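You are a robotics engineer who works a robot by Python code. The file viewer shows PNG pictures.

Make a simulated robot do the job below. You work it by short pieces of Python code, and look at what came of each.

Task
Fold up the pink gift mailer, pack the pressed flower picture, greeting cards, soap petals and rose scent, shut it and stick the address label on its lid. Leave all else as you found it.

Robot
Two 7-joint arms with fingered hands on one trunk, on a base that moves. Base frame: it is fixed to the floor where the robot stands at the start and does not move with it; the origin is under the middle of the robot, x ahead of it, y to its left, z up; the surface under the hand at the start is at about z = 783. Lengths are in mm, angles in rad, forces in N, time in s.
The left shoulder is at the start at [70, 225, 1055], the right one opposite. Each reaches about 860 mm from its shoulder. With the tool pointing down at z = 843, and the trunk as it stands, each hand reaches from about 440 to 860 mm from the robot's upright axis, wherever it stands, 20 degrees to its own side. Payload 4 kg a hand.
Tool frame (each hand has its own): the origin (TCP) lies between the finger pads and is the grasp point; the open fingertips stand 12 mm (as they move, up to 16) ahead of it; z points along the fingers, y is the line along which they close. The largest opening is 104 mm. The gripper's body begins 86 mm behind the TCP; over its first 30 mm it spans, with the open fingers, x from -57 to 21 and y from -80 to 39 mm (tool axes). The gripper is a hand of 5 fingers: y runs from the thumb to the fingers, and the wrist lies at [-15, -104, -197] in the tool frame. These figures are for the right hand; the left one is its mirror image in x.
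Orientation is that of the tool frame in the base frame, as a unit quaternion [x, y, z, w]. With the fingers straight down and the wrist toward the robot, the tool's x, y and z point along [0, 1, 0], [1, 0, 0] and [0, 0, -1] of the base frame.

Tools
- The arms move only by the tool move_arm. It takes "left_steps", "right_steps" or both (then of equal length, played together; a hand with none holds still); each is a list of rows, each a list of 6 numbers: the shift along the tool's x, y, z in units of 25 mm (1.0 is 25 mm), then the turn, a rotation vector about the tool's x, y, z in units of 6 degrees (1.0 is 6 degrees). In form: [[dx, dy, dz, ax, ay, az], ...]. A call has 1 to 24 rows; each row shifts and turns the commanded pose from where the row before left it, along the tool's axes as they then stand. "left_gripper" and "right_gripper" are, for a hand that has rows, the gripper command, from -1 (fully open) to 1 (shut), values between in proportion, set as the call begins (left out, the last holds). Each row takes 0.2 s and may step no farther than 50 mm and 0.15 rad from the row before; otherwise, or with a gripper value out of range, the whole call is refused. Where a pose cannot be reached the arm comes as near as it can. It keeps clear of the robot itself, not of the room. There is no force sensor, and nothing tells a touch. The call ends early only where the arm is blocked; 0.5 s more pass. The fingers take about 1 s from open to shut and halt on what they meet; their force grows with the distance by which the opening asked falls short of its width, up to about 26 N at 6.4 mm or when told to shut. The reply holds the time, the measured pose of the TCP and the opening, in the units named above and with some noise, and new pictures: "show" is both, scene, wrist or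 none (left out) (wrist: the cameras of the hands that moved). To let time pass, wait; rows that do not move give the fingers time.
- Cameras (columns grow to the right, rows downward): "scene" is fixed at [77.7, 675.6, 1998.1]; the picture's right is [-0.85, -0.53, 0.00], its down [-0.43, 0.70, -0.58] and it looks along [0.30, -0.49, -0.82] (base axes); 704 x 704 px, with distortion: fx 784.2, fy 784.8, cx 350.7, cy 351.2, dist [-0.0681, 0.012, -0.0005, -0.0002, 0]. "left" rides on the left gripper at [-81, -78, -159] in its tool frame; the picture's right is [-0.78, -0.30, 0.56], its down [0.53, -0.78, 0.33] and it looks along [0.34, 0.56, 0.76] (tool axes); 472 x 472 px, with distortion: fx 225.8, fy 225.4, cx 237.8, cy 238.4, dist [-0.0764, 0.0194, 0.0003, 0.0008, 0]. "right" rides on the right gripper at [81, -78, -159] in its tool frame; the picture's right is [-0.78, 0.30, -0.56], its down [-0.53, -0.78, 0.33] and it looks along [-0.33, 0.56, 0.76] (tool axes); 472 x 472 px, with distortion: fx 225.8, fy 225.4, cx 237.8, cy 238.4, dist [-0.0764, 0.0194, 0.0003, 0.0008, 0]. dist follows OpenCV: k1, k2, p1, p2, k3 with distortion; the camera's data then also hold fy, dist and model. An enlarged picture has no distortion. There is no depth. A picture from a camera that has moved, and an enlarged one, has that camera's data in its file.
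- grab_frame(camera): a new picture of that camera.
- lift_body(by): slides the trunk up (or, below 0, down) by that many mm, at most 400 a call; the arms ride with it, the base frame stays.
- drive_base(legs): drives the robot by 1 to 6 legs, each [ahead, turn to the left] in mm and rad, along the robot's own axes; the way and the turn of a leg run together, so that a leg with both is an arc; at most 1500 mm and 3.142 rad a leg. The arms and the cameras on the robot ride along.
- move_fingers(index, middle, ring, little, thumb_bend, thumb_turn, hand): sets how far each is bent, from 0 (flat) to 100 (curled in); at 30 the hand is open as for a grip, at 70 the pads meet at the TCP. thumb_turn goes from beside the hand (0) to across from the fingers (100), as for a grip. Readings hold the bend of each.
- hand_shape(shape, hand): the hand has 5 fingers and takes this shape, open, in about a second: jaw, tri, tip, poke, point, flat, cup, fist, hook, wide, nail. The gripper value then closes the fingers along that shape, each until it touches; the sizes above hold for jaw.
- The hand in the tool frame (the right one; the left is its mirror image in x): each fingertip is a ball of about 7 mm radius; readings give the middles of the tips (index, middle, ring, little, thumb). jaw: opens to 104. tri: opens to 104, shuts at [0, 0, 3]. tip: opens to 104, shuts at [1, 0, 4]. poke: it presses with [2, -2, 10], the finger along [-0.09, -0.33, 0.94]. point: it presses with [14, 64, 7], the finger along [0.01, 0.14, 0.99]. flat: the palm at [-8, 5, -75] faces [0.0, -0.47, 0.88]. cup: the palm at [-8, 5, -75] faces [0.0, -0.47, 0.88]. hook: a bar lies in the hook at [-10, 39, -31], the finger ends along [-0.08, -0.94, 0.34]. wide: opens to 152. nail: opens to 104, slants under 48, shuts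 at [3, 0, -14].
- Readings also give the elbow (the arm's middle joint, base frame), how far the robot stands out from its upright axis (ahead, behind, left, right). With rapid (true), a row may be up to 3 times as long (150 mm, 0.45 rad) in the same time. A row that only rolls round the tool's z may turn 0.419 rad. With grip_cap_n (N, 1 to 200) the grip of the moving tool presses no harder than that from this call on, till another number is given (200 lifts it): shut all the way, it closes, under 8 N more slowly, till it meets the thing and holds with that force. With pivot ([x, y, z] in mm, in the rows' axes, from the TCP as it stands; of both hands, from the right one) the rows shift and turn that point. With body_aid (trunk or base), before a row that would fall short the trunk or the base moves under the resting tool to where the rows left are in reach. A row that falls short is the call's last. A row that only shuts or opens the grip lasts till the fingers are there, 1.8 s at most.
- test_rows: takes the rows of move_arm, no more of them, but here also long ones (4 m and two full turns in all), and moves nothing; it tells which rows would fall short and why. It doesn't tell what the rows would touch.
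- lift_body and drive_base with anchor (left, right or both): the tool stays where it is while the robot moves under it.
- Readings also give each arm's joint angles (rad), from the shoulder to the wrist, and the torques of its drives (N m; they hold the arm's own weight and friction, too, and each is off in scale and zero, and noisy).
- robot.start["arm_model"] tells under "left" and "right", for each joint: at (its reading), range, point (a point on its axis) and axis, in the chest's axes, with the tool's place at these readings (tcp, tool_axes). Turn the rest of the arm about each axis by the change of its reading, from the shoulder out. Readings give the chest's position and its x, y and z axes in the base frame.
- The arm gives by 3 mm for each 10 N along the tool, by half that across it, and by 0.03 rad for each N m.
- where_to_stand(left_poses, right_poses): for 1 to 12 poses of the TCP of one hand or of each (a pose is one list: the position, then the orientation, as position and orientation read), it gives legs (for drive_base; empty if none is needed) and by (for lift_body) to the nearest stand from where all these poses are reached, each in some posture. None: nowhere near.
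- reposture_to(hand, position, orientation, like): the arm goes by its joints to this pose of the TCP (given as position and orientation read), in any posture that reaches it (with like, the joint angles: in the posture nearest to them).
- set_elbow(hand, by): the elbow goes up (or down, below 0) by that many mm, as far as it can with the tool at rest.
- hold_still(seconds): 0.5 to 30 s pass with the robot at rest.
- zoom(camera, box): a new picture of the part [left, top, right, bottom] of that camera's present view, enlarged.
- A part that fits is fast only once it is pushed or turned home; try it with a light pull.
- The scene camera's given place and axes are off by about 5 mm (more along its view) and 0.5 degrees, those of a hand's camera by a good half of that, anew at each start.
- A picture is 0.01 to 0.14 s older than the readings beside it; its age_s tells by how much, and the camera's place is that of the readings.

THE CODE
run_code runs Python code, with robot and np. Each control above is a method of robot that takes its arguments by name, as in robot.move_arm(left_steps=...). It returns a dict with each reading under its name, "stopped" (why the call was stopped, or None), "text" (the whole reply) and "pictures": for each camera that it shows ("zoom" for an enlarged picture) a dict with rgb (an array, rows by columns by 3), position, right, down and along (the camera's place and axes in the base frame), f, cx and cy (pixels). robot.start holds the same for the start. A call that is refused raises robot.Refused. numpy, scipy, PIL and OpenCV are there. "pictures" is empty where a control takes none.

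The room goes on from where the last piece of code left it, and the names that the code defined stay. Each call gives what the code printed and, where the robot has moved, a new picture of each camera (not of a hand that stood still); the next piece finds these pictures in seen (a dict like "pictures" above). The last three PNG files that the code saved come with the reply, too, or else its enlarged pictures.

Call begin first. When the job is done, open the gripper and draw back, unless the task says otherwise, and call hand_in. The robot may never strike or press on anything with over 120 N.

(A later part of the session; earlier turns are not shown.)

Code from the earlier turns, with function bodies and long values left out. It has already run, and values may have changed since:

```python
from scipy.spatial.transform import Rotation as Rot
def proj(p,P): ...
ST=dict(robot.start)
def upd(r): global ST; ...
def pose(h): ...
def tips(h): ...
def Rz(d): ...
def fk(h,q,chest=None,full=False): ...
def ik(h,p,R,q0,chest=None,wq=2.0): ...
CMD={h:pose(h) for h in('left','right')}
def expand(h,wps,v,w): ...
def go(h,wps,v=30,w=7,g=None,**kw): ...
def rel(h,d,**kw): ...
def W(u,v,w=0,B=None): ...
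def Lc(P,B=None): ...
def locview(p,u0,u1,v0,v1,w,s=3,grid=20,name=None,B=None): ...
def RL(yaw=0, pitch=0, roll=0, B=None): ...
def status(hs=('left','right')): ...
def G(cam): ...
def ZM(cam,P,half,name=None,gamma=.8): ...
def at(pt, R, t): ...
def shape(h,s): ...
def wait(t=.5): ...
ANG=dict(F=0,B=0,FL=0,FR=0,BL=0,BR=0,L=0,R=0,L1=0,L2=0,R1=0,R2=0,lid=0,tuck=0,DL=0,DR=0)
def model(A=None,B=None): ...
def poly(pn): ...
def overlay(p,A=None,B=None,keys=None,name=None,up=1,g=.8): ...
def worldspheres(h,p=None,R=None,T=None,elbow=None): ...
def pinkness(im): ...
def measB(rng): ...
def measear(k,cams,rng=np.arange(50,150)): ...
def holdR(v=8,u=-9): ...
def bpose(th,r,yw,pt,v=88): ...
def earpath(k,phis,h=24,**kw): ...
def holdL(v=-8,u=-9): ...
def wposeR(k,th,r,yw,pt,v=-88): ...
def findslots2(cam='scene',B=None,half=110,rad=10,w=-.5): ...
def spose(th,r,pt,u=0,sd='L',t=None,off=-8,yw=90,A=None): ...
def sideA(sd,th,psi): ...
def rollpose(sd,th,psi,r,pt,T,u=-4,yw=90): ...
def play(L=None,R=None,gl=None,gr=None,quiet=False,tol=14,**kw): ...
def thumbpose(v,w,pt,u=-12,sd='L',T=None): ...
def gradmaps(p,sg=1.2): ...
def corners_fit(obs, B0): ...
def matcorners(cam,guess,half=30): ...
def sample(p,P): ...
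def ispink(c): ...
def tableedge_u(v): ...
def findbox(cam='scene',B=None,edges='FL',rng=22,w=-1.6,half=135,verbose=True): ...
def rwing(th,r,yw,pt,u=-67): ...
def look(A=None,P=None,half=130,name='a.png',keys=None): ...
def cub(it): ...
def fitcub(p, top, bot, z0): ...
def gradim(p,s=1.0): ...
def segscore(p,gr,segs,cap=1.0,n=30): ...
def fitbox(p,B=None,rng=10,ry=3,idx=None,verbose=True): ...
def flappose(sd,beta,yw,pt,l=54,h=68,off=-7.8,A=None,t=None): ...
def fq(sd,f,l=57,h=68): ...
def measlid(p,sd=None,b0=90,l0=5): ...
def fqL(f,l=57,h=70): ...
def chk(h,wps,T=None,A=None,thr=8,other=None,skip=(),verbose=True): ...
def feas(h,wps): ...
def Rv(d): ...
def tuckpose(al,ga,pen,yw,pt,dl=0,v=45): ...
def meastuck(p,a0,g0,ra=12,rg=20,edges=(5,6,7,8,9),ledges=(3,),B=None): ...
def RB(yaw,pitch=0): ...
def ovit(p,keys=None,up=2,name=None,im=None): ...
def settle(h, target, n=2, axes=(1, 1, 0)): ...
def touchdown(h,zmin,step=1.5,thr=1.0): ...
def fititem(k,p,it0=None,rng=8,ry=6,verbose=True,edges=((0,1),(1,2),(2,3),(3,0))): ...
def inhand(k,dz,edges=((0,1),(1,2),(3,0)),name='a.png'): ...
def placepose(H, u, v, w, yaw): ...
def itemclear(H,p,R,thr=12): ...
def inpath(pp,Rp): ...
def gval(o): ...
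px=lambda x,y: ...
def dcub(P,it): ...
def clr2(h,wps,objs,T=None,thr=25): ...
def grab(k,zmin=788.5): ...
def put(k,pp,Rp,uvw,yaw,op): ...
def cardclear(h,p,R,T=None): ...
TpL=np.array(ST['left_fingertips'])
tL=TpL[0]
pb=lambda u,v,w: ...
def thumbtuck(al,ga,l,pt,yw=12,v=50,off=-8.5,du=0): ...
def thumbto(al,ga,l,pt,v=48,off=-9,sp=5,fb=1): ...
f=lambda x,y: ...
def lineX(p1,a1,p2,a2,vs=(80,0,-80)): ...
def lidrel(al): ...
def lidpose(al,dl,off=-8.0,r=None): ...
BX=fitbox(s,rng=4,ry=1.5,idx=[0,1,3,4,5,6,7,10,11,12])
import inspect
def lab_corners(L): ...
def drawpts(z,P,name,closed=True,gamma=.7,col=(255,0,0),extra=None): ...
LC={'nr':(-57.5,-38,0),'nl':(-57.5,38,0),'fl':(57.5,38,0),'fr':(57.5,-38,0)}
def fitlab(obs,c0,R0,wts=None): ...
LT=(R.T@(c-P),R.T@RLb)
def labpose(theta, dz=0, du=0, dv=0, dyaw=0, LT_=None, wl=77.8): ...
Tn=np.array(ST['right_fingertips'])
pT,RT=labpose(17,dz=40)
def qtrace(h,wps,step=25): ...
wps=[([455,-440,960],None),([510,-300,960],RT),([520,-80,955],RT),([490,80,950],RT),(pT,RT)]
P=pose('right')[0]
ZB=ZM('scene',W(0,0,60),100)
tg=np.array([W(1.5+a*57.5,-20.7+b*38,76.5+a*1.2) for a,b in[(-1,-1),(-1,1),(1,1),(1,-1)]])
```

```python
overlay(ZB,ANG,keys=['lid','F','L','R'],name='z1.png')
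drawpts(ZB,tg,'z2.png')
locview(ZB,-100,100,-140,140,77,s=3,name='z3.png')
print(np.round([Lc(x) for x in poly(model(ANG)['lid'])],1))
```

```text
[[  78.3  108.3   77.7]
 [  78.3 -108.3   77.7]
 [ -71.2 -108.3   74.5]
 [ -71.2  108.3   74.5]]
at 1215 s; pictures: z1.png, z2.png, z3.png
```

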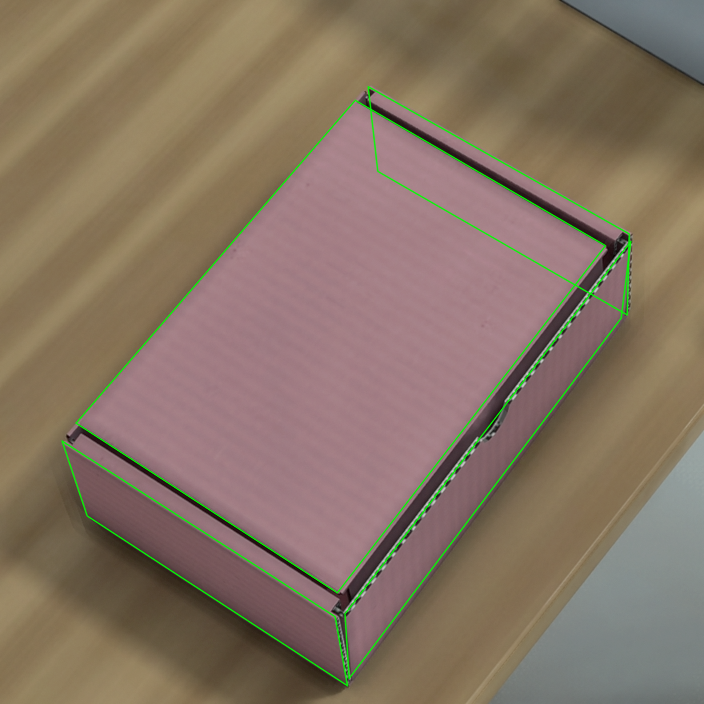

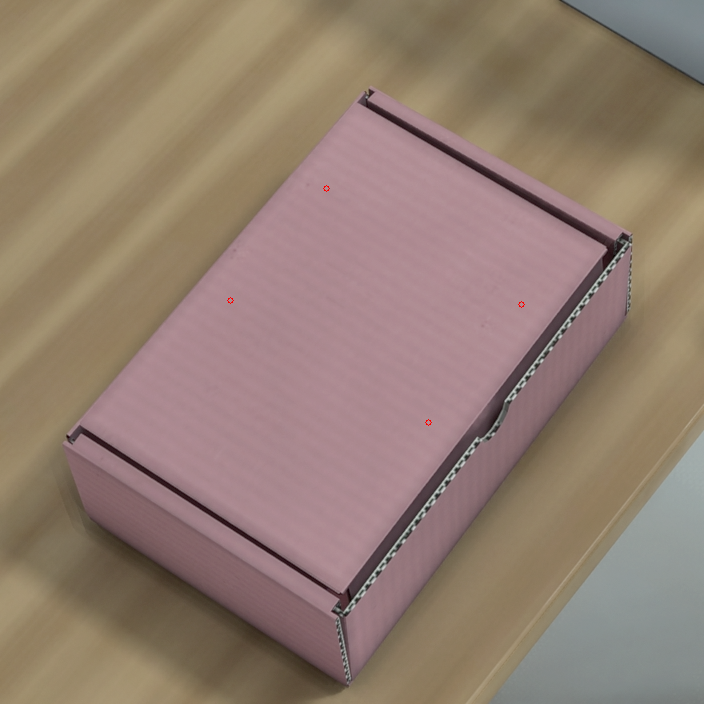

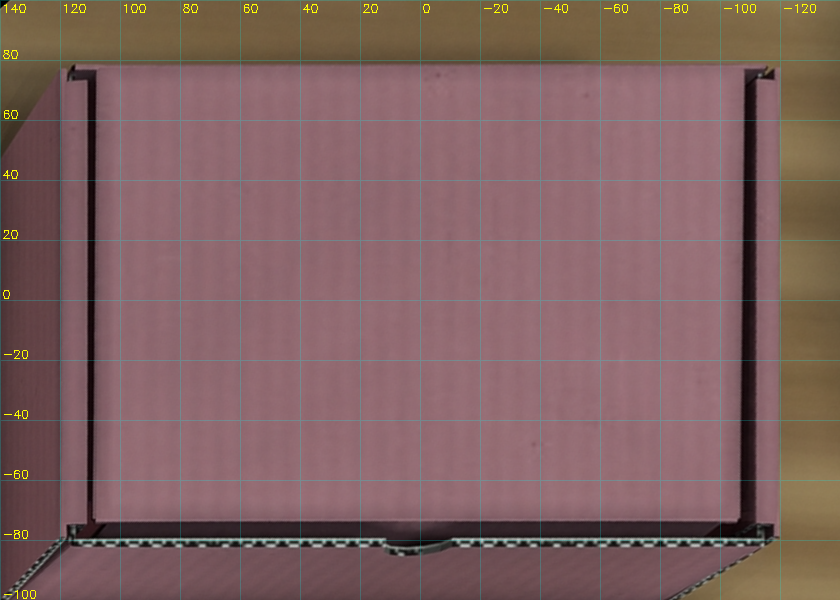

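```python
go('right',wps[3:],v=14,w=3)
print(settle('right',pT,axes=(1,1,1)))
def labnow(LT_=None):
    t,Rt=LT_ or LT; P,R=pose('right'); return {k:P+R@(t+Rt@np.array(v)) for k,v in LC.items()}
Cn=labnow(); print({k:Lc(v).round(1) for k,v in Cn.items()})
P=pose('right')[0]
zr=ZM('right',P+[35,0,-25],80); drawpts(zr,np.array(list(Cn.values())),'z1.png',extra=tg)
zs_=ZM('scene',W(0,-20,100),70); drawpts(zs_,np.array(list(Cn.values())),'z2.png',extra=tg)
print(proj(zr,np.array(list(Cn.values()))),proj(zs_,np.array(list(Cn.values()))))
```

```text
right loc [-40.3 -19.6 145.9] err [-0.8  1.3 -0.8] [-0.1 -0.2 -0.2] open 0.0 q [ 1.18  0.54 -1.85  2.26  2.23  1.73 -1.63] marg 0.25 elb [ 276. -151.  937.]
[-1.5 -0.6  1.7]
{'nr': array([-52.5, -59.4, 153.1]), 'nl': array([-52.4,  16.6, 153.1]), 'fl': array([ 57.7,  16.4, 120. ]), 'fr': array([ 57.6, -59.6, 120. ])}
[[441.351 238.1  ]
 [256.158  79.606]
 [120.645 166.917]
 [259.672 270.643]] [[555.157 258.353]
 [414.381 433.162]
 [142.506 318.128]
 [284.141 154.887]]
at 1220 s; pictures: scene, right, z1.png, z2.png
```

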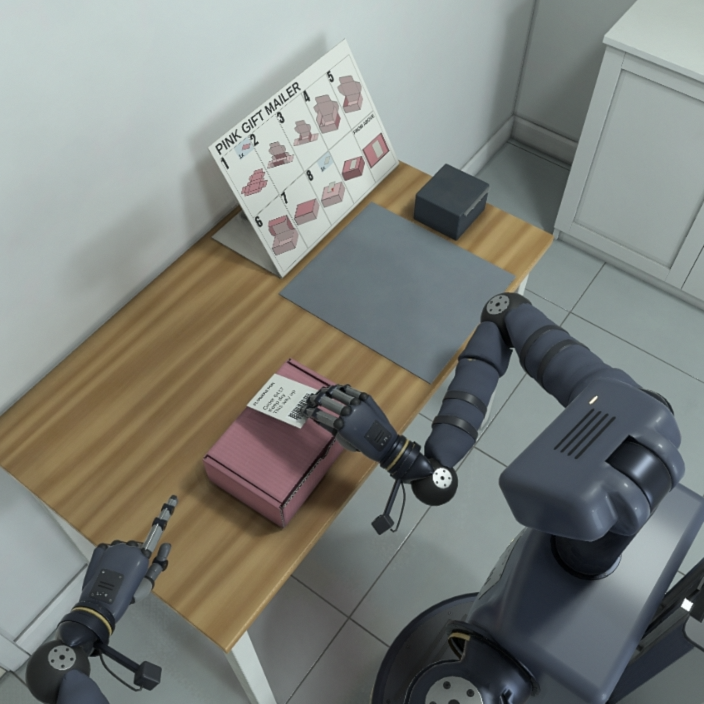

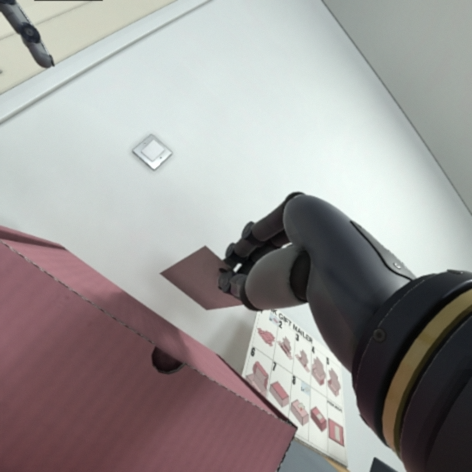

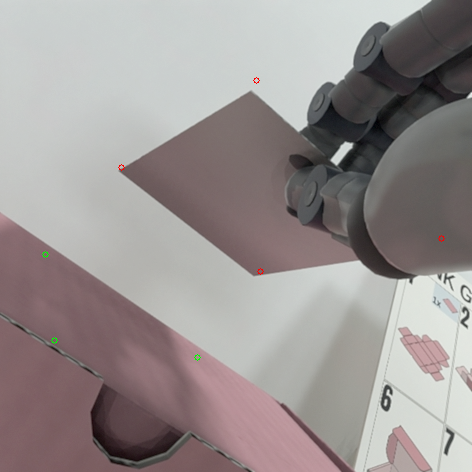

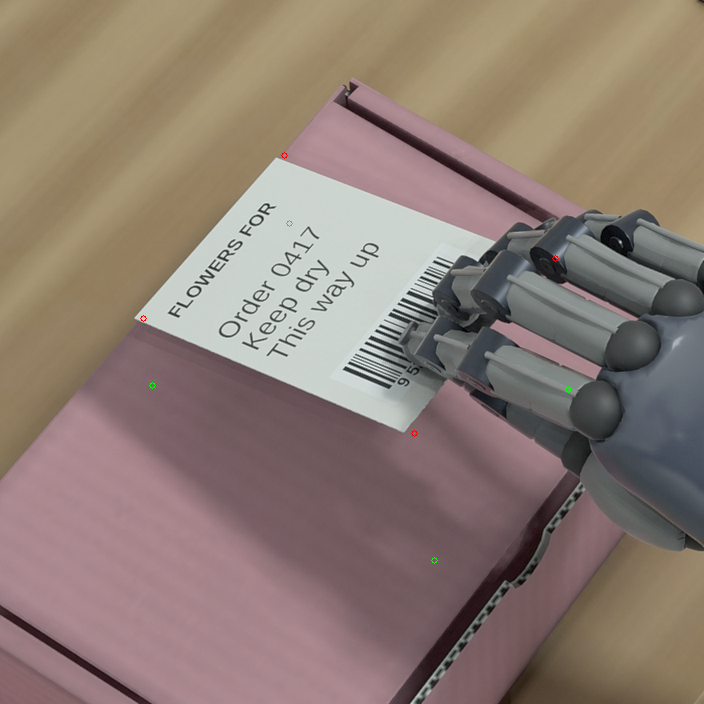

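```python
obs=[(zr,'nl',(251,91)),(zr,'fl',(118,170)),(zr,'fr',(255,276)),(zs_,'nl',(404.5,433)),(zs_,'fl',(134,318)),(zs_,'fr',(276,157))]
P,R=pose('right')
c,RLb,res=fitlab(obs,P+R@LT[0],R@LT[1]); print(Lc(c),res); print(Rot.from_matrix(Rz(-BX['yaw'])@RLb).as_euler('ZYX',degrees=True))
LT0=LT; LT=(R.T@(c-P),R.T@RLb); print(LT)
print({k:Lc(v).round(1) for k,v in labnow().items()})
print('tips in label frame',((tips('right')-c)@RLb).round(1))
print(TpL,tL,ST['left_fingertips'])
pR,RR=labpose(17)
oth=worldspheres('right',pR,RR,Tn)
for yaw,pitch in [(-72,30),(-80,30),(-90,30),(-72,15),(-80,15),(-90,10),(-72,0),(-60,15)]:
    Rl=RL(yaw,pitch); pl=at(W(48,-20.7,88),Rl,tL)
    wl=[(at(W(48,150,150),Rl,tL),Rl),(at(W(48,-20.7,130),Rl,tL),Rl),(pl,Rl)]
    print(yaw,pitch,Lc(pl).round(0),feas('left',wl)); chk('left',wl,T=TpL,A=ANG,thr=25,other=oth)
```

```text
[  5.734 -21.703 133.649] [1.  0.5 0.8 1.  0.7 0.6]
[ 0.079 16.259  1.083]
(array([ 1.6  , -1.211, 48.906]), array([[ 0.034,  0.988, -0.151],
       [-0.002,  0.151,  0.989],
       [ 0.999, -0.033,  0.007]]))
{'nr': array([-49.6, -59.8, 149.1]), 'nl': array([-49.3,  16.2, 150.4]), 'fl': array([ 61.1,  16.4, 118.2]), 'fr': array([ 60.8, -59.6, 116.9])}
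tips in label frame [[-45.6   7.6   6.3]
 [-46.5  -8.9   6. ]
 [-50.9 -27.1   7.5]
 [-62.5 -41.   11.6]
 [-45.9   0.5  -5. ]]
[[-12.3  97.6 -24.2]
 [  9.9  -6.9 -57.7]
 [ 24.9 -10.2 -61.7]
 [ 36.4 -10.2 -63.6]
 [-17.7  30.5 -26.2]] [-12.3  97.6 -24.2] [[-10.5, 95.6, -25.0], [9.9, -6.9, -57.7], [24.9, -10.2, -61.7], [36.4, -10.2, -63.6], [-17.7, 30.5, -26.2]]
-72 30 [37. 52. 18.] (True, 'every row is in reach')
left n 28 margin 0.83 ikerr 0.0 q_end [ 1.36  0.76 -1.68  1.63 -0.71  0.32  2.01] {'thumb1-lid': (-13.3, 27), 'thumb1-DL': (-11.2, 27), 'thumb1-L1': (-9.3, 27), 'thumb1-L2': (-9.3, 27), 'middle1-lid': (-9.2, 25), 'thumb2-lid': (-9.0, 24), 'middle2-lid': (-8.7, 25), 'ring1-lid': (-8.6, 25)}
-80 30 [48. 53. 18.] (True, 'every row is in reach')
left n 28 margin 0.89 ikerr 0.0 q_end [ 1.31  0.7  -1.59  1.46 -0.61  0.56  1.83] {'thumb1-lid': (-13.1, 26), 'thumb1-DL': (-11.7, 27), 'thumb1-L2': (-10.9, 27), 'thumb1-L1': (-10.6, 27), 'thumb2-lid': (-9.2, 24), 'middle1-lid': (-9.1, 25), 'ring1-lid': (-8.9, 25), 'thumbT-lid': (-8.7, 24)}
-90 30 [60. 52. 18.] (True, 'every row is in reach')
left n 29 margin 0.81 ikerr 0.0 q_end [ 1.31  0.59 -1.54  1.22 -0.54  0.85  1.67] {'thumb1-lid': (-13.0, 27), 'thumb1-L2': (-12.5, 28), 'thumb1-DL': (-12.3, 28), 'thumb1-L1': (-12.0, 28), 'thumb1-BL': (-10.1, 28), 'thumb2-lid': (-9.2, 25), 'thumb1-L': (-9.2, 28), 'middle1-lid': (-8.9, 26)}
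-72 15 [33. 67. 39.] (True, 'every row is in reach')
left n 26 margin 0.36 ikerr 0.0 q_end [ 1.58  0.72 -1.79  1.66 -1.15  0.5   2.59] {'thumb2-lid': (-8.8, 24), 'ring1-lid': (-8.6, 25), 'thumbT-lid': (-8.3, 24), 'ring2-lid': (-8.1, 25), 'thumb1-lid': (-7.7, 25), 'middle1-lid': (-7.3, 25), 'middle2-lid': (-7.0, 25), 'middleT-lid': (-6.5, 25)}
-80 15 [45. 68. 39.] (True, 'every row is in reach')
left n 26 margin 0.67 ikerr 0.0 q_end [ 1.52  0.68 -1.7   1.5  -0.94  0.67  2.27] {'thumb2-lid': (-9.1, 24), 'ring1-lid': (-8.9, 25), 'thumbT-lid': (-8.6, 24), 'ring2-lid': (-8.4, 25), 'thumb1-lid': (-8.0, 25), 'middle1-lid': (-7.1, 25), 'middle2-lid': (-6.7, 25), 'ringT-lid': (-6.5, 25)}
-90 10 [60. 71. 47.] (True, 'every row is in reach')
left n 27 margin 0.75 ikerr 0.0 q_end [ 1.53  0.56 -1.66  1.29 -0.88  0.93  2.09] {'thumb2-lid': (-8.9, 26), 'thumbT-lid': (-8.0, 26), 'middle1-lid': (-5.2, 26), 'middle2-lid': (-4.7, 26), 'middleT-lid': (-1.8, 26), 'middle1-B': (-0.6, 26), 'middle2-B': (-0.1, 26), 'ring1-B': (1.5, 26)}
-72 0 [30. 76. 64.] (True, 'every row is in reach')
left n 25 margin 0.18 ikerr 0.0 q_end [ 1.69  0.62 -1.77  1.6  -1.28  0.81  2.82] {'indexT-lid': (3.2, 24), 'thumb2-lid': (3.2, 24), 'thumbT-lid': (3.7, 24), 'middle1-lid': (8.5, 24), 'middle2-lid': (9.0, 24), 'ring1-lid': (13.0, 24), 'ring2-lid': (13.5, 24), 'index2-lid': (14.0, 24)}
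-60 15 [15. 62. 39.] (True, 'every row is in reach')
left n 26 margin 0.03 ikerr 0.1 q_end [ 2.09  0.48 -2.51  1.85 -1.01 -0.07  2.95] {'thumb2-lid': (-8.8, 25), 'ring1-lid': (-8.2, 25), 'thumbT-lid': (-8.0, 24), 'middle1-lid': (-7.7, 25), 'ring2-lid': (-7.7, 25), 'middle2-lid': (-7.4, 25), 'thumb1-lid': (-7.2, 25), 'middleT-lid': (-6.9, 25)}
at 1220 s; pictures: scene
```

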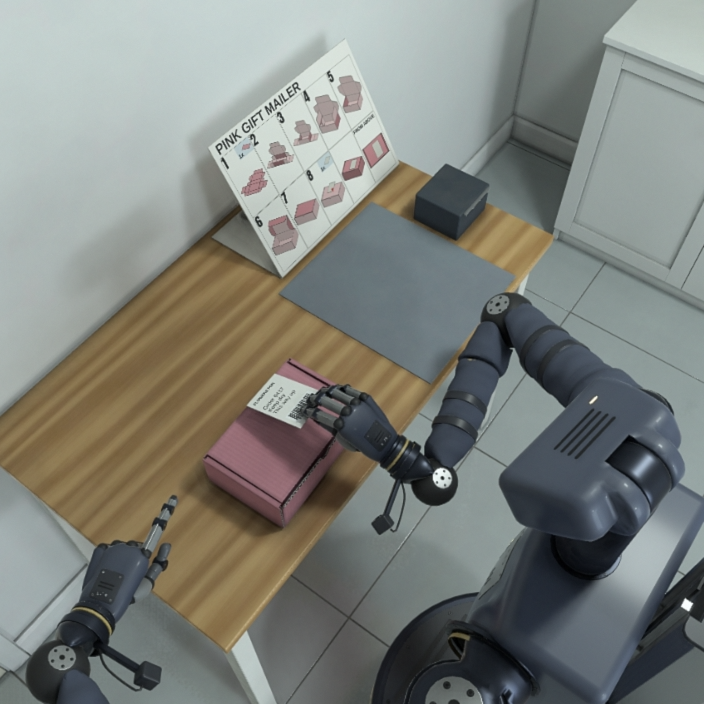

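```python
rel('left',[0,0,30],v=15)
shape('left','poke'); wait(1.0) if False else None
r=upd(robot.hold_still(seconds=1))
TpK=np.array(ST['left_fingertips']); print(TpK)
tK=TpK[0]
for yaw,pitch in [(-72,40),(-72,30),(-80,30),(-90,30),(-72,20),(-80,20),(-60,30)]:
    Rl=RL(yaw,pitch); pl=at(W(48,-20.7,88),Rl,tK)
    wl=[(at(W(48,150,150),Rl,tK),Rl),(at(W(48,-20.7,130),Rl,tK),Rl),(pl,Rl)]
    print(yaw,pitch,Lc(pl).round(0),feas('left',wl)); chk('left',wl,T=TpK,A=ANG,thr=45,other=oth)
```

```text
left loc [  1.6 299.6 160.5] err [-0.2 -2.3 -1.7] [-0.   0.1 -0. ] open 51.1 q [ 1.5   1.33 -1.46  1.65 -0.54  0.97  1.92] marg 0.86 elb [ 189.  776. 1049.]
[[ -1.8   1.    2.5]
 [  8.9  -3.9 -46.8]
 [ 24.9  -6.8 -55.7]
 [ 37.5  -9.  -61.8]
 [ -6.3  -2.8 -41.6]]
-72 40 [ 49. -18.  89.] (True, 'every row is in reach')
left n 33 margin 0.83 ikerr 0.0 q_end [ 1.37  0.65 -1.59  1.61 -0.6   0.24  1.97] {'indexT-lid': (3.2, 32), 'thumb1-lid': (10.0, 32), 'thumb2-lid': (13.4, 32), 'thumbT-lid': (13.9, 32), 'index2-lid': (18.7, 32), 'indexT-B': (24.2, 32), 'middle2-lid': (28.5, 32), 'middleT-lid': (29.0, 32)}
-72 30 [ 49. -18.  90.] (True, 'every row is in reach')
left n 33 margin 0.53 ikerr 0.0 q_end [ 1.57  0.6  -1.76  1.6  -0.89  0.28  2.4 ] {'indexT-lid': (3.2, 32), 'thumb2-lid': (18.8, 32), 'thumbT-lid': (19.3, 32), 'index2-lid': (19.4, 32), 'thumb1-lid': (21.5, 32), 'indexT-B': (24.2, 32), 'middle2-lid': (31.2, 32), 'middleT-lid': (31.7, 32)}
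-80 30 [ 49. -18.  90.] (True, 'every row is in reach')
left n 33 margin 0.79 ikerr 0.0 q_end [ 1.47  0.57 -1.62  1.48 -0.74  0.5   2.13] {'indexT-lid': (3.2, 32), 'thumb2-lid': (18.7, 32), 'thumbT-lid': (19.2, 32), 'index2-lid': (19.4, 32), 'thumb1-lid': (21.3, 32), 'indexT-B': (24.2, 32), 'middle2-lid': (31.1, 32), 'middleT-lid': (31.6, 32)}
-90 30 [ 50. -19.  90.] (True, 'every row is in reach')
left n 33 margin 0.88 ikerr 0.0 q_end [ 1.43  0.5  -1.54  1.31 -0.63  0.75  1.92] {'indexT-lid': (3.2, 32), 'thumb2-lid': (18.6, 32), 'thumbT-lid': (19.1, 32), 'index2-lid': (19.4, 32), 'thumb1-lid': (21.1, 32), 'indexT-B': (24.2, 32), 'middle2-lid': (31.1, 32), 'middleT-lid': (31.6, 32)}
-72 20 [ 49. -18.  90.] (True, 'every row is in reach')
left n 33 margin 0.27 ikerr 0.0 q_end [ 1.66  0.53 -1.8   1.55 -1.11  0.43  2.69] {'indexT-lid': (3.2, 32), 'index2-lid': (19.6, 32), 'thumb2-lid': (23.7, 32), 'indexT-B': (24.2, 32), 'thumbT-lid': (24.2, 32), 'thumb1-lid': (32.3, 32), 'middle2-lid': (32.9, 32), 'index2-B': (33.2, 32)}
-80 20 [ 49. -19.  90.] (True, 'every row is in reach')
left n 33 margin 0.56 ikerr 0.0 q_end [ 1.58  0.51 -1.69  1.45 -0.93  0.59  2.39] {'indexT-lid': (3.2, 32), 'index2-lid': (19.6, 32), 'thumb2-lid': (23.6, 32), 'thumbT-lid': (24.1, 32), 'indexT-B': (24.2, 32), 'thumb1-lid': (32.1, 32), 'middle2-lid': (32.9, 32), 'index2-B': (33.3, 32)}
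-60 30 [ 49. -18.  90.] (True, 'every row is in reach')
left n 33 margin 0.03 ikerr 0.0 q_end [ 2.01  0.4  -2.38  1.75 -0.96 -0.25  2.94] {'indexT-lid': (3.2, 32), 'thumb2-lid': (18.9, 32), 'thumbT-lid': (19.4, 32), 'index2-lid': (19.4, 32), 'thumb1-lid': (21.7, 32), 'indexT-B': (24.2, 32), 'middle2-lid': (31.2, 32), 'middleT-lid': (31.7, 32)}
at 1223 s; pictures: scene, left
```

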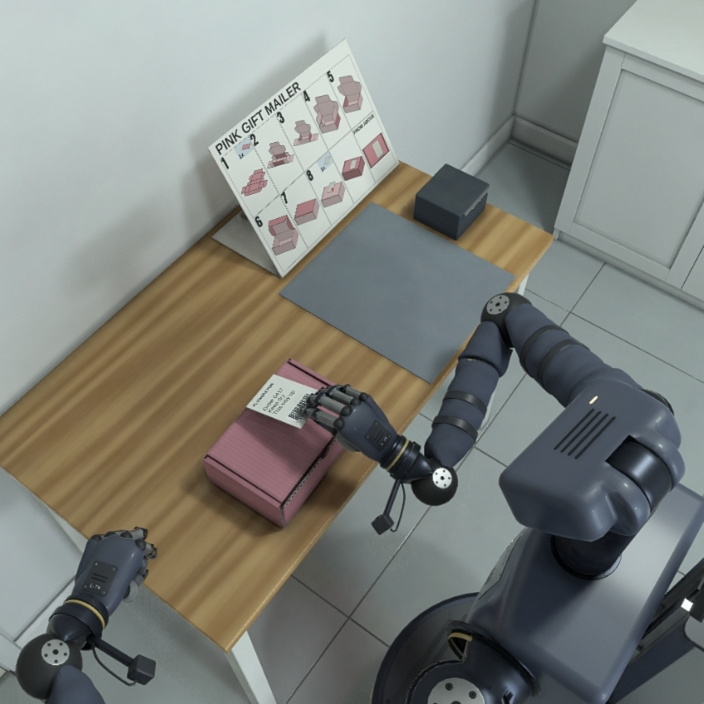

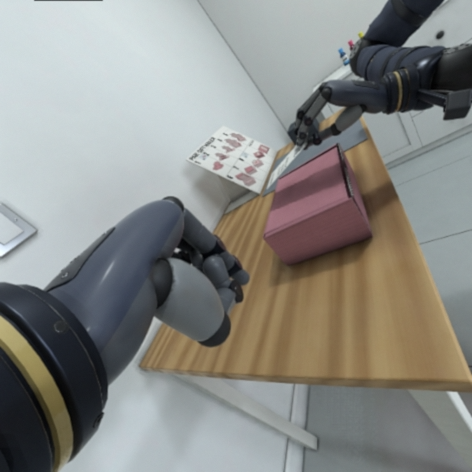

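```python
RK=RL(-85,25)
wl=[(at(W(48,150,150),RK,tK),RK)]
print(feas('left',wl)); chk('left',wl,T=TpK,A=ANG,thr=45,other=worldspheres('right',T=Tn))
go('left',wl,v=20,w=4)
pR,RR=labpose(16.5,dz=12)
print(Lc(pR),feas('right',[(pR,RR)])); chk('right',[(pR,RR)],T=Tn,A=ANG,thr=20)
off=CMD['right'][0]-pose('right')[0]
go('right',[(pR+off,RR)],v=6,w=2)
print(settle('right',pR,axes=(1,1,0)))
Cn=labnow(); print({k:Lc(v).round(1) for k,v in Cn.items()}); CA=np.array(list(Cn.values()))
zr=ZM('right',pose('right')[0]+[35,0,-15],70); drawpts(zr,CA,'z1.png',extra=tg)
zs_=ZM('scene',W(0,-20,90),60); drawpts(zs_,CA,'z2.png',extra=tg)
zl=ZM('left',W(-10,-20,90),65); drawpts(zl,CA,'z3.png',extra=tg)
print(proj(zr,CA),proj(zs_,CA),proj(zl,CA))
```

```text
(True, 'every row is in reach')
left n 14 margin 0.87 ikerr 0.0 q_end [ 1.56  0.87 -1.52  1.44 -0.65  0.98  2.01] {}
left loc [ 50.8 151.5 149.4] err [ 1.2 -0.7 -2.4] [-0.2  0.6  0.4] open 0.0 q [ 1.55  0.87 -1.5   1.44 -0.67  0.98  2.03] marg 0.98 elb [ 314.  687. 1050.]
[-42.742 -20.478 121.074] (True, 'every row is in reach')
right n 3 margin 0.26 ikerr 0.0 q_end [ 1.15  0.54 -1.9   2.22  2.18  1.73 -1.6 ] {'thumb1-F': (19.4, 2)}
right loc [-41.5 -20.5 120.1] err [ 0.4 -0.5 -0.2] [ 0.4 -0.2 -0.1] open 0.0 q [ 1.13  0.53 -1.89  2.21  2.17  1.73 -1.6 ] marg 0.28 elb [ 273. -151.  924.]
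[-0.1  0.2 -1.1]
{'nr': array([-51.5, -58.5, 121.1]), 'nl': array([-51.3,  17.5, 121.6]), 'fl': array([59. , 17.5, 89.3]), 'fr': array([ 58.9, -58.5,  88.8])}
[[438.161 283.816]
 [227.585  99.699]
 [ 77.3   192.615]
 [234.797 314.005]] [[580.512 287.239]
 [419.629 487.942]
 [106.801 352.432]
 [268.903 164.788]] [[265.815  91.721]
 [312.32  159.732]
 [100.848 374.48 ]
 [ 93.996 283.626]]
at 1227 s; pictures: scene, right, left, z1.png, z2.png, z3.png
```

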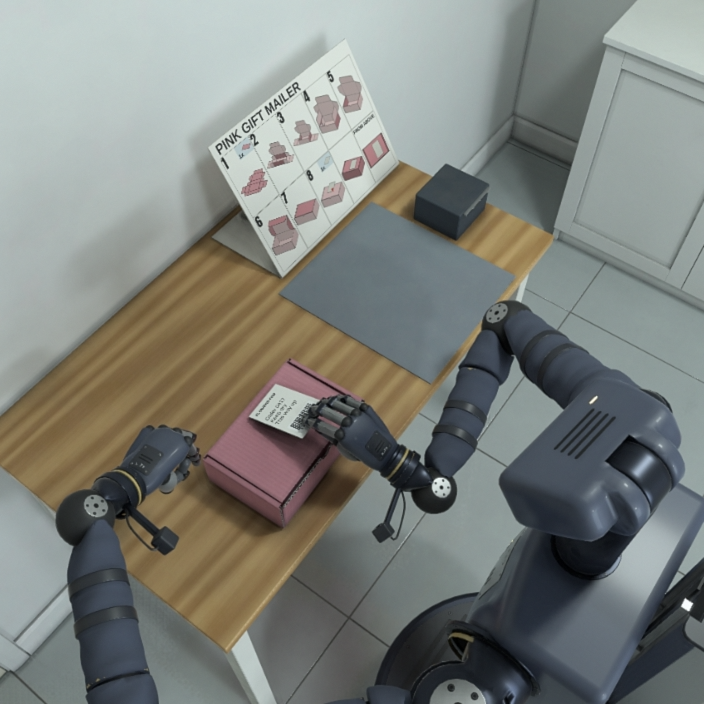

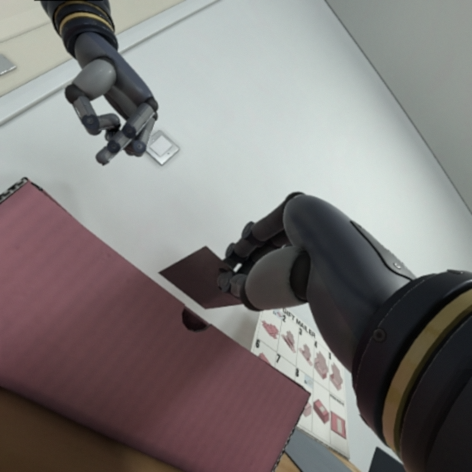

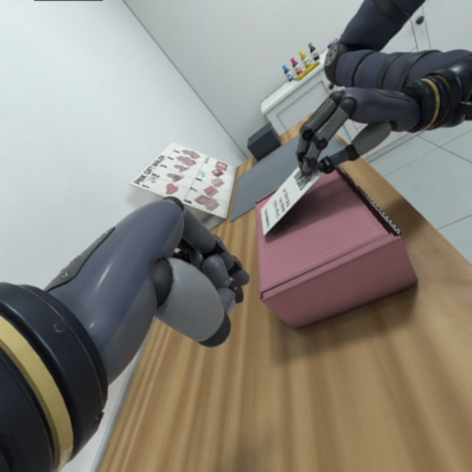

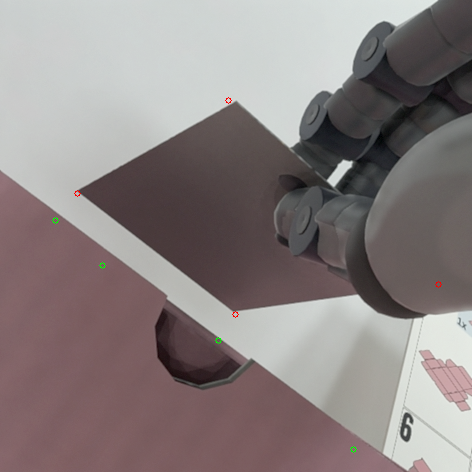

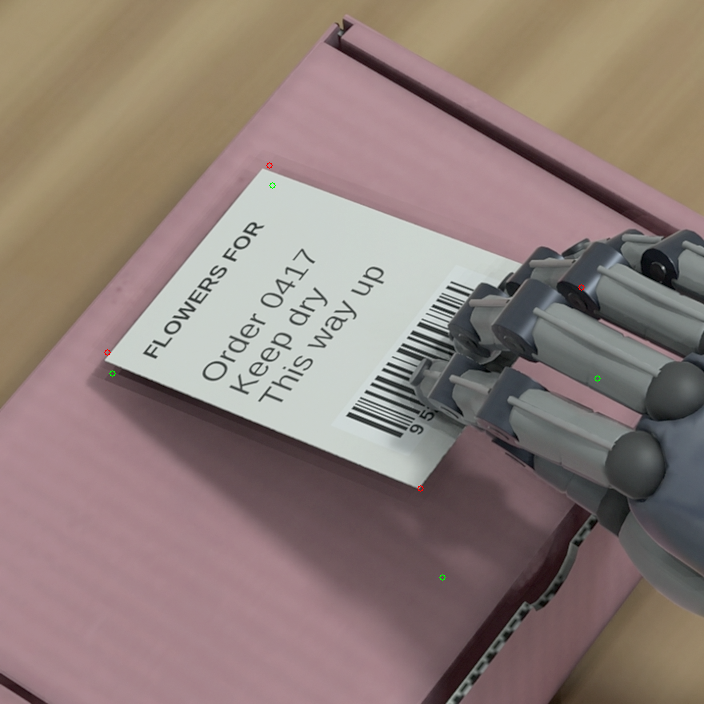

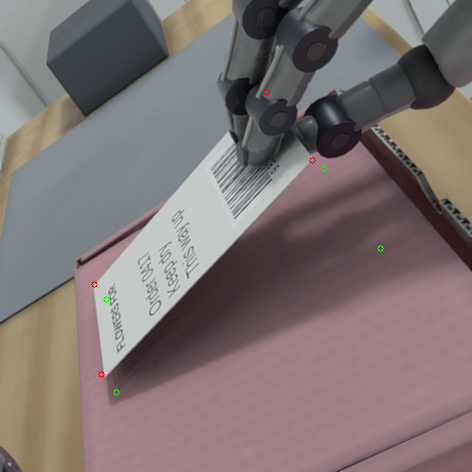

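```python
obs=[(zr,'nl',(235,101)),(zr,'fl',(78,192)),(zr,'fr',(235,311)),(zs_,'nl',(420,489)),(zs_,'fl',(104,360)),(zs_,'fr',(263,169)),(zl,'nl',(314,153)),(zl,'fl',(105,378)),(zl,'fr',(95,288))]
P,R=pose('right')
for nm,o in [('all',obs),('scene+right',obs[:6]),('scene+left',obs[3:])]:
    c,RLb,res=fitlab(o,P+R@LT[0],R@LT[1]); print(nm,Lc(c).round(1),res,Rot.from_matrix(Rz(-BX['yaw'])@RLb).as_euler('ZYX',degrees=True).round(1))
    print({k:Lc(c+RLb@np.array(v)).round(1) for k,v in LC.items()})
overlay(G('left'),ANG,keys=['lid','F','L','R'],name='z1.png',up=2)
overlay(G('right'),ANG,keys=['lid','F','L','R'],name='z2.png',up=2)
```

```text
all [  3.5 -20.1 105.5] [0.8 1.6 1.5 1.2 0.9 0.6 1.  1.  1.2] [ 1.2 17.   0.3]
{'nr': array([-50.7, -59.2, 122.1]), 'nl': array([-52.2,  16.8, 122.5]), 'fl': array([57.8, 19. , 88.9]), 'fr': array([ 59.2, -56.9,  88.6])}
scene+right [  3.6 -20.1 105.7] [1.  1.2 0.8 0.9 1.1 1. ] [ 0.9 16.6  0. ]
{'nr': array([-50.9, -59. , 122.1]), 'nl': array([-52.1,  17. , 122.2]), 'fl': array([58.1, 18.8, 89.3]), 'fr': array([ 59.3, -57.2,  89.2])}
scene+left [  3.5 -19.  105.8] [0.4 0.6 0.7 0.9 0.5 0.6] [ 1.2 17.3  0.5]
{'nr': array([-50.7, -58.2, 122.5]), 'nl': array([-52.1,  17.8, 123.2]), 'fl': array([57.7, 20.1, 89. ]), 'fr': array([ 59.1, -55.8,  88.4])}
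at 1227 s; pictures: z1.png, z2.png
```

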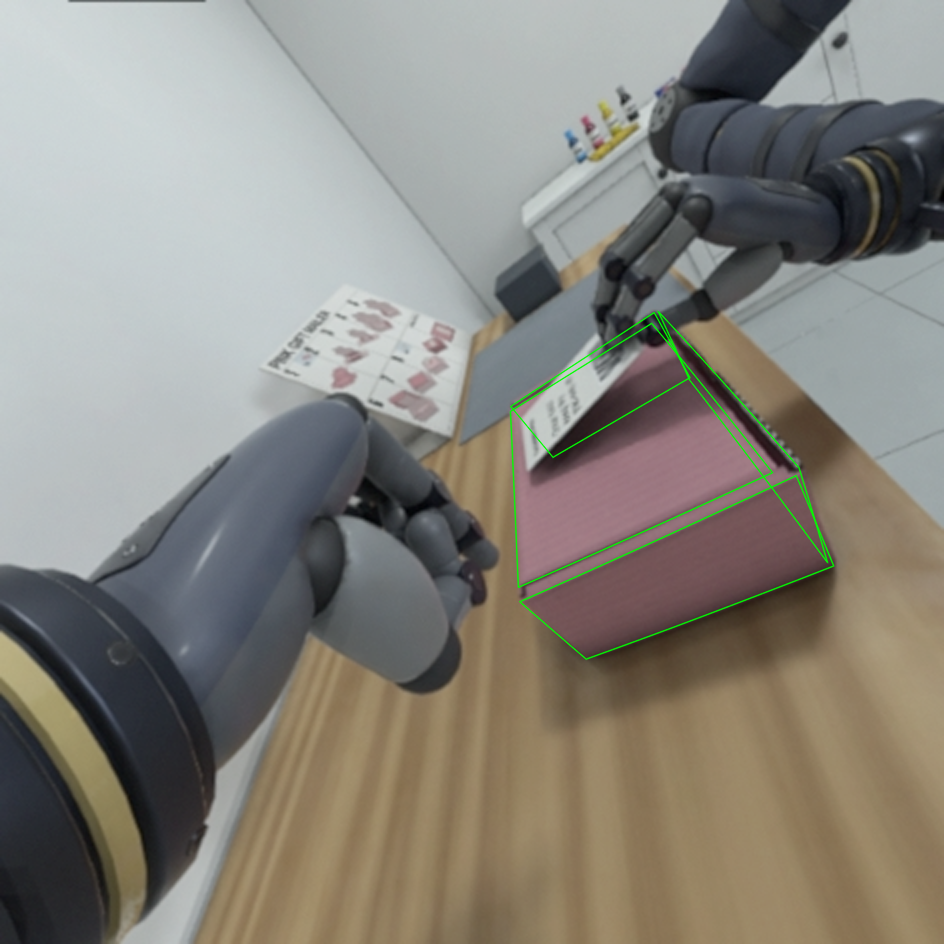

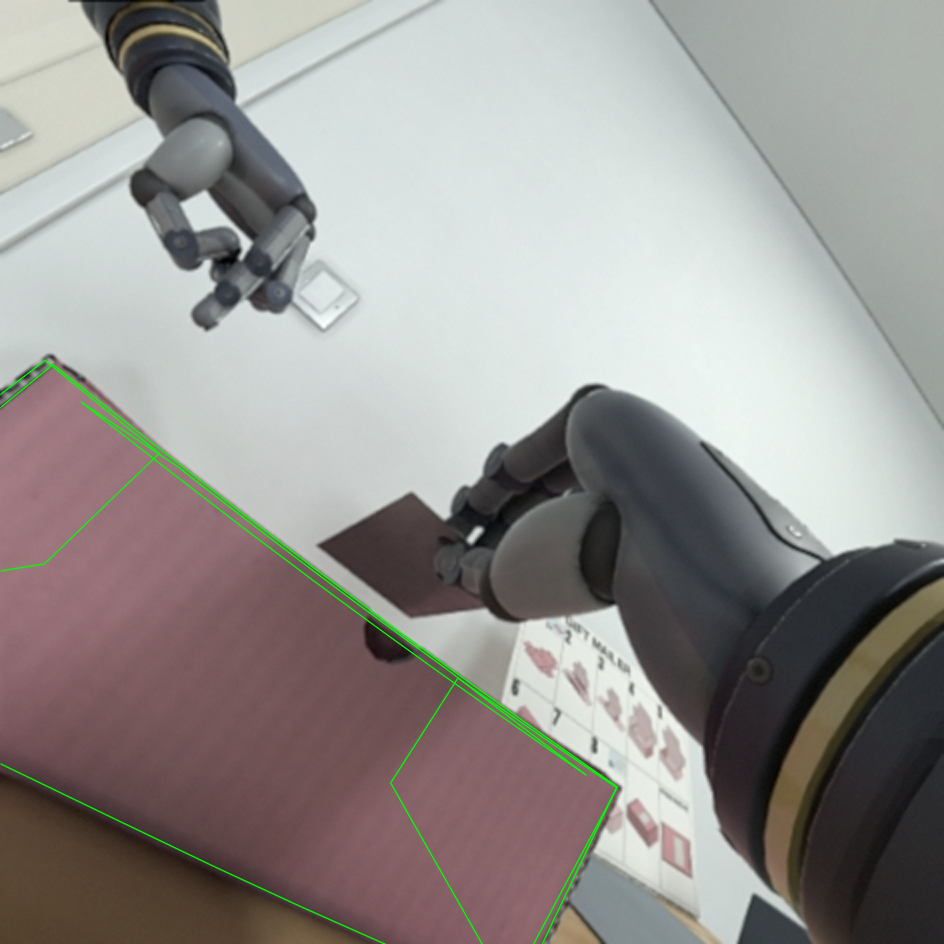

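```python
c,RLb,res=fitlab(obs,P+R@LT[0],R@LT[1]); LT=(R.T@(c-P),R.T@RLb)
pR,RR=labpose(16.5,dz=4); print(Lc(pR))
chk('right',[labpose(16.5,dz=-2)],T=Tn,A=ANG,thr=20)
off=CMD['right'][0]-pose('right')[0]
go('right',[(pR+off,RR)],v=4,w=1)
print(settle('right',pR,axes=(1,1,0)))
print({k:Lc(v).round(1) for k,v in labnow().items()})
dzn=np.mean([Lc(labnow()[k])[2] for k in('fl','fr')])-77.6
rel('right',[0,0,-dzn],v=2)
Cn=labnow(); print({k:Lc(v).round(1) for k,v in Cn.items()}); CA=np.array(list(Cn.values()))
zr=ZM('right',pose('right')[0]+[35,0,-15],70); drawpts(zr,CA,'z1.png',extra=tg)
zs_=ZM('scene',W(0,-20,90),60); drawpts(zs_,CA,'z2.png',extra=tg)
zl=ZM('left',W(-10,-20,90),65); drawpts(zl,CA,'z3.png',extra=tg)
```

```text
[-42.659 -20.019 112.245]
right n 2 margin 0.26 ikerr 0.0 q_end [ 1.11  0.52 -1.9   2.17  2.13  1.75 -1.59] {'thumb2-F': (4.8, 1), 'thumb1-F': (6.4, 1), 'thumb2-lid': (8.0, 1), 'thumb2-tuck': (8.1, 1), 'thumbT-lid': (8.6, 1), 'thumbT-tuck': (12.3, 1), 'thumb1-lid': (15.8, 1), 'thumb1-tuck': (15.8, 1)}
right loc [-42.6 -19.8 112.6] err [ 0.3 -0.1  0.1] [ 0.  -0.1 -0.1] open 0.0 q [ 1.07  0.52 -1.86  2.17  2.12  1.72 -1.62] marg 0.29 elb [ 269. -150.  910.]
[0.1 0.2 0.4]
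{'nr': array([-51.2, -58.5, 114.8]), 'nl': array([-51.2,  17.5, 114.8]), 'fl': array([59.2, 17.4, 82.4]), 'fr': array([ 59.1, -58.6,  82.4])}
right loc [-42.8 -19.4 107.7] err [ 0.1  0.3 -0. ] [-0.  -0.1  0.1] open 0.0 q [ 1.06  0.52 -1.87  2.17  2.1   1.72 -1.61] marg 0.29 elb [ 264. -149.  910.]
{'nr': array([-51.3, -58.1, 109.9]), 'nl': array([-51.5,  17.9, 109.9]), 'fl': array([58.8, 18.1, 77.4]), 'fr': array([ 59. , -57.9,  77.4])}
at 1229 s; pictures: scene, right, z1.png, z2.png, z3.png
```

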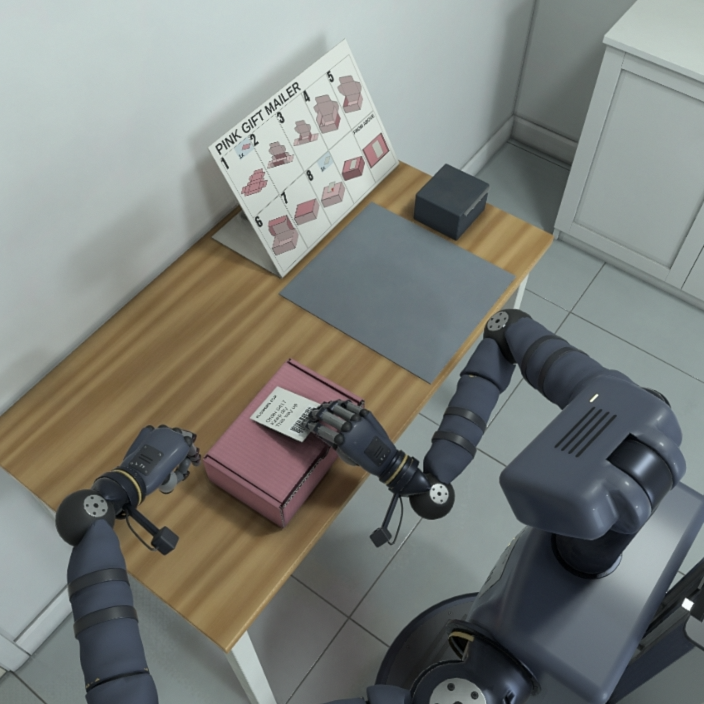

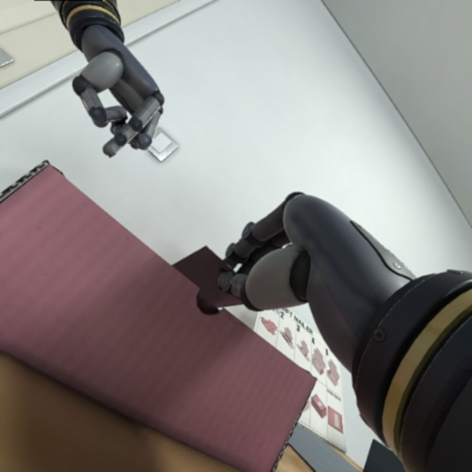

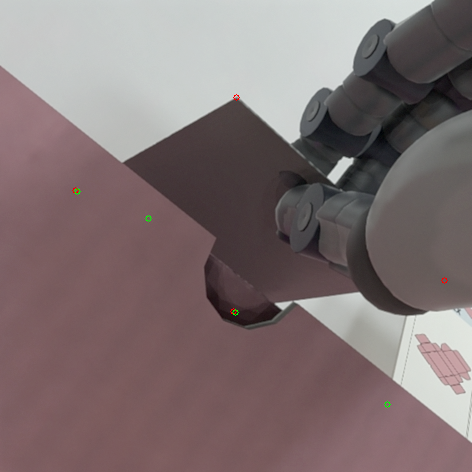

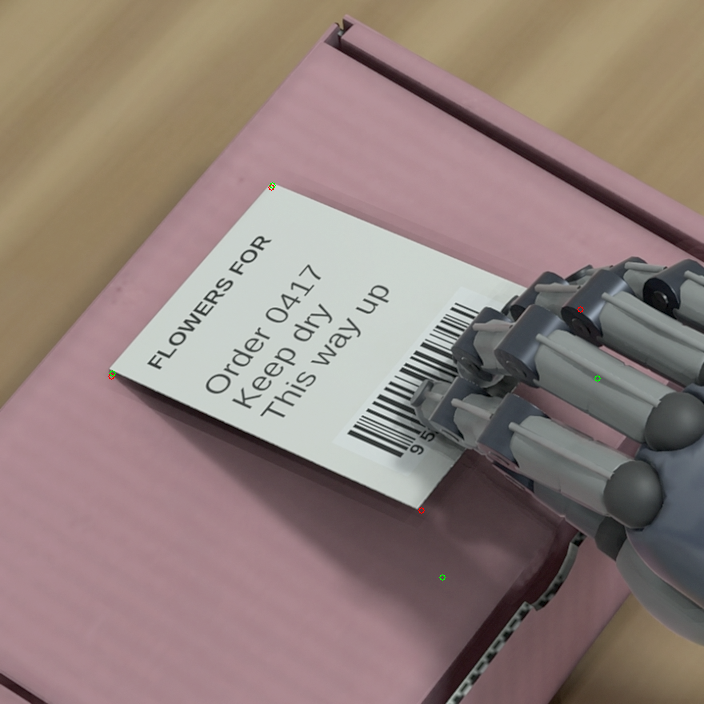

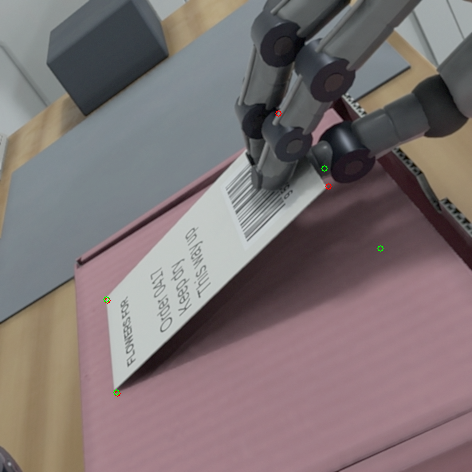

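```python
pa=at(W(52,-20.7,125),RK,tK); pb=at(W(52,-20.7,93),RK,tK)
wl=[(at(W(52,60,140),RK,tK),RK),(pa,RK),(pb,RK)]
print(feas('left',wl)); chk('left',wl,T=TpK,A=ANG,thr=45,other=worldspheres('right',T=Tn))
go('left',wl[:2],v=15,w=4)
print(settle('left',pa))
off=CMD['left'][0]-pose('left')[0]
go('left',[(pb+off,RK)],v=8)
print(settle('left',pb)); print(Lc(tips('left')[0]))
zs_=ZM('scene',W(0,-20,90),60); drawpts(zs_,tips('left')[:1],'z2.png',extra=tg)
zl=ZM('left',W(20,-20,90),90); drawpts(zl,tips('left')[:1],'z3.png',extra=tg)
```

```text
(True, 'every row is in reach')
left n 18 margin 0.81 ikerr 0.0 q_end [ 1.49  0.51 -1.59  1.38 -0.79  0.67  2.14] {'indexT-lid': (8.1, 17), 'indexT-B': (22.6, 17), 'index2-lid': (24.5, 17), 'thumb2-lid': (26.1, 17), 'thumbT-lid': (26.6, 17), 'thumb1-lid': (31.6, 17), 'index2-B': (34.2, 17), 'middle2-lid': (37.0, 17)}
left loc [ 53.7 -19.2 125.6] err [ 0.1 -0.6 -1.2] [0.  0.5 0.7] open 0.0 q [ 1.55  0.51 -1.59  1.38 -0.78  0.7   2.21] marg 0.79 elb [ 371.  586. 1050.]
[ 0.1 -0.6 -1.2]
left loc [ 55.7 -19.2  95.3] err [ 2.2 -1.3 -0.8] [-0.1  0.5  0.4] open 0.0 q [ 1.49  0.51 -1.59  1.37 -0.79  0.67  2.15] marg 0.85 elb [ 374.  585. 1032.]
[-0.6 -0.1 -0.2]
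[ 51.399 -20.859  92.773]
at 1234 s; pictures: scene, left, z2.png, z3.png
```

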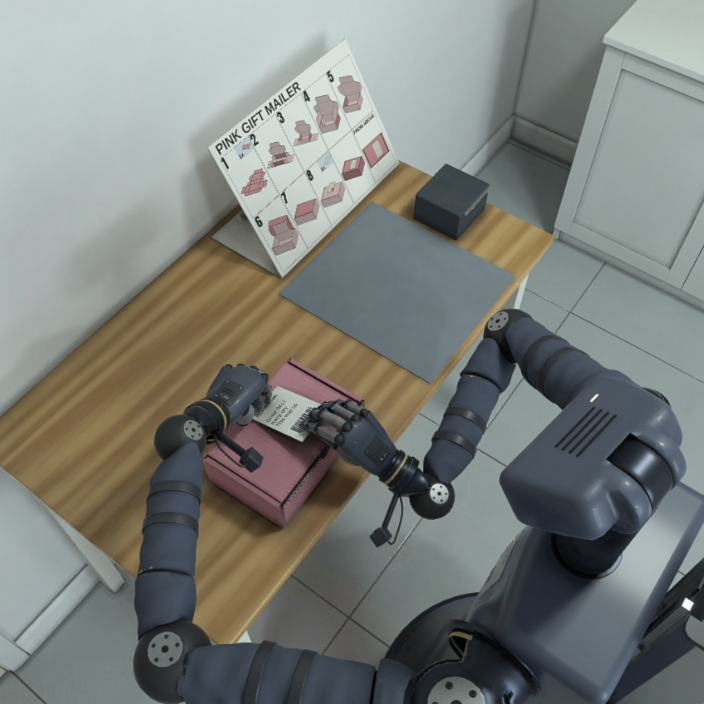

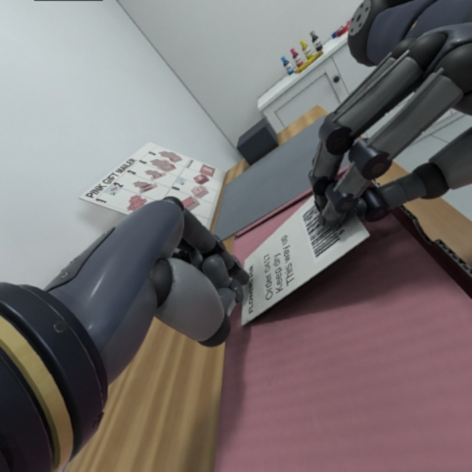

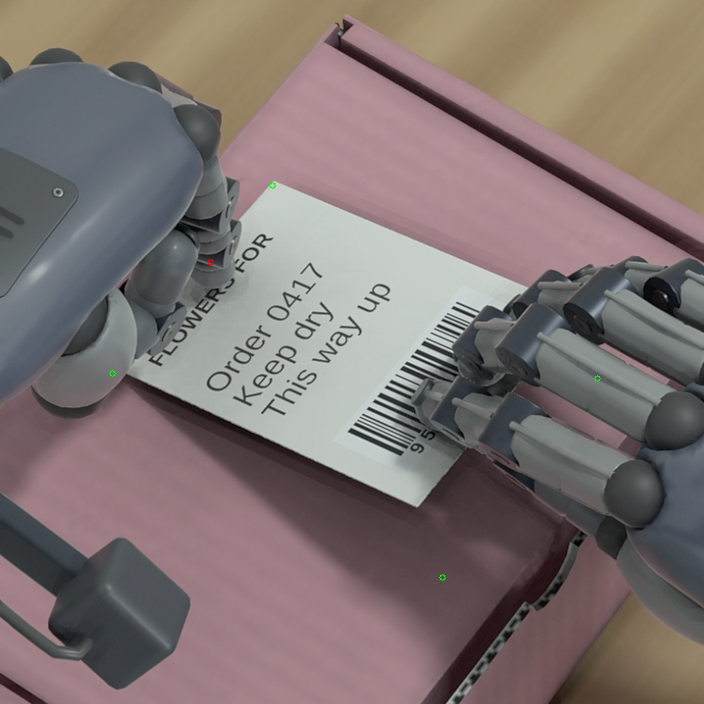

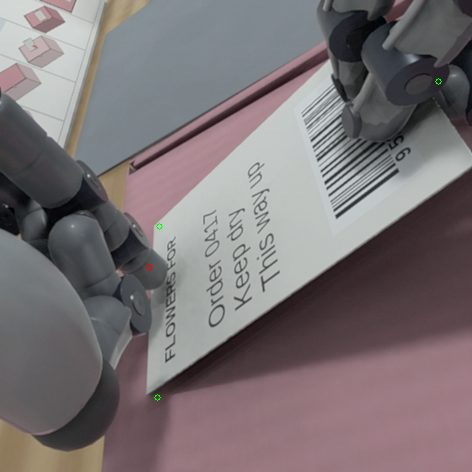

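```python
status(['right'])
print({k:Lc(v).round(1) for k,v in labnow().items()})
def lstep(dz):
    go('left',[(CMD['left'][0]+[0,0,dz],None)],quiet=True)
    print('cmd',Lc(CMD['left'][0])[2].round(1),'tcp',Lc(pose('left')[0]).round(1),'tip',Lc(tips('left')[0]).round(1),'loc',ST['left_fingertips'][0], np.round(ST['left_joint torques'],1) if 'left_joint torques' in ST else '')
print([k for k in ST if k.startswith('left')])
for i in range(4): lstep(-2)
zs_=ZM('scene',W(0,-20,90),60); drawpts(zs_,tips('left')[:1],'z2.png',extra=tg)
zl=ZM('left',W(20,-20,90),90); drawpts(zl,tips('left')[:1],'z3.png',extra=tg)
```

```text
right loc [-42.8 -19.6 107.7] err [ 0.1  0.1 -0. ] [-0.  -0.1  0.1] open 0.0 q [ 1.07  0.52 -1.87  2.17  2.11  1.72 -1.61] marg 0.29 elb [ 264. -149.  910.]
{'nr': array([-51.3, -58.3, 109.9]), 'nl': array([-51.5,  17.7, 109.9]), 'fl': array([58.8, 17.9, 77.4]), 'fr': array([ 59. , -58.1,  77.4])}
['left_position', 'left_orientation', 'left_opening', 'left_shape', 'left_bend', 'left_fingertips', 'left_joint angles', 'left_joint torques', 'left_elbow', "left joints allow a turn about the tool's z of", 'left hand out of reach, approached as far as the arm can']
cmd 94.1 tcp [ 52.8 -19.1  92.5] tip [ 51.2 -21.3  90.7] loc [-1.8, 1.0, 2.5] [16.4  1.6  8.6 -1.5  0.6 -0.6 -0.2]
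cmd 92.1 tcp [ 53.9 -18.7  89.5] tip [ 52.3 -20.8  87.7] loc [-1.8, 1.0, 2.5] [16.4  2.2  8.4 -0.8  0.5 -0.6 -0.2]
cmd 90.1 tcp [ 53.5 -19.1  89.1] tip [ 51.9 -21.3  87.3] loc [-1.8, 1.0, 2.5] [14.6  1.8  7.3 -0.8  0.3 -0.3 -0.2]
cmd 88.1 tcp [ 52.4 -18.3  89.3] tip [ 50.8 -20.5  87.5] loc [-1.8, 1.0, 2.5] [14.   1.1  6.4 -1.7  0.  -0.1 -0.3]
at 1236 s; pictures: scene, left, z2.png, z3.png
```

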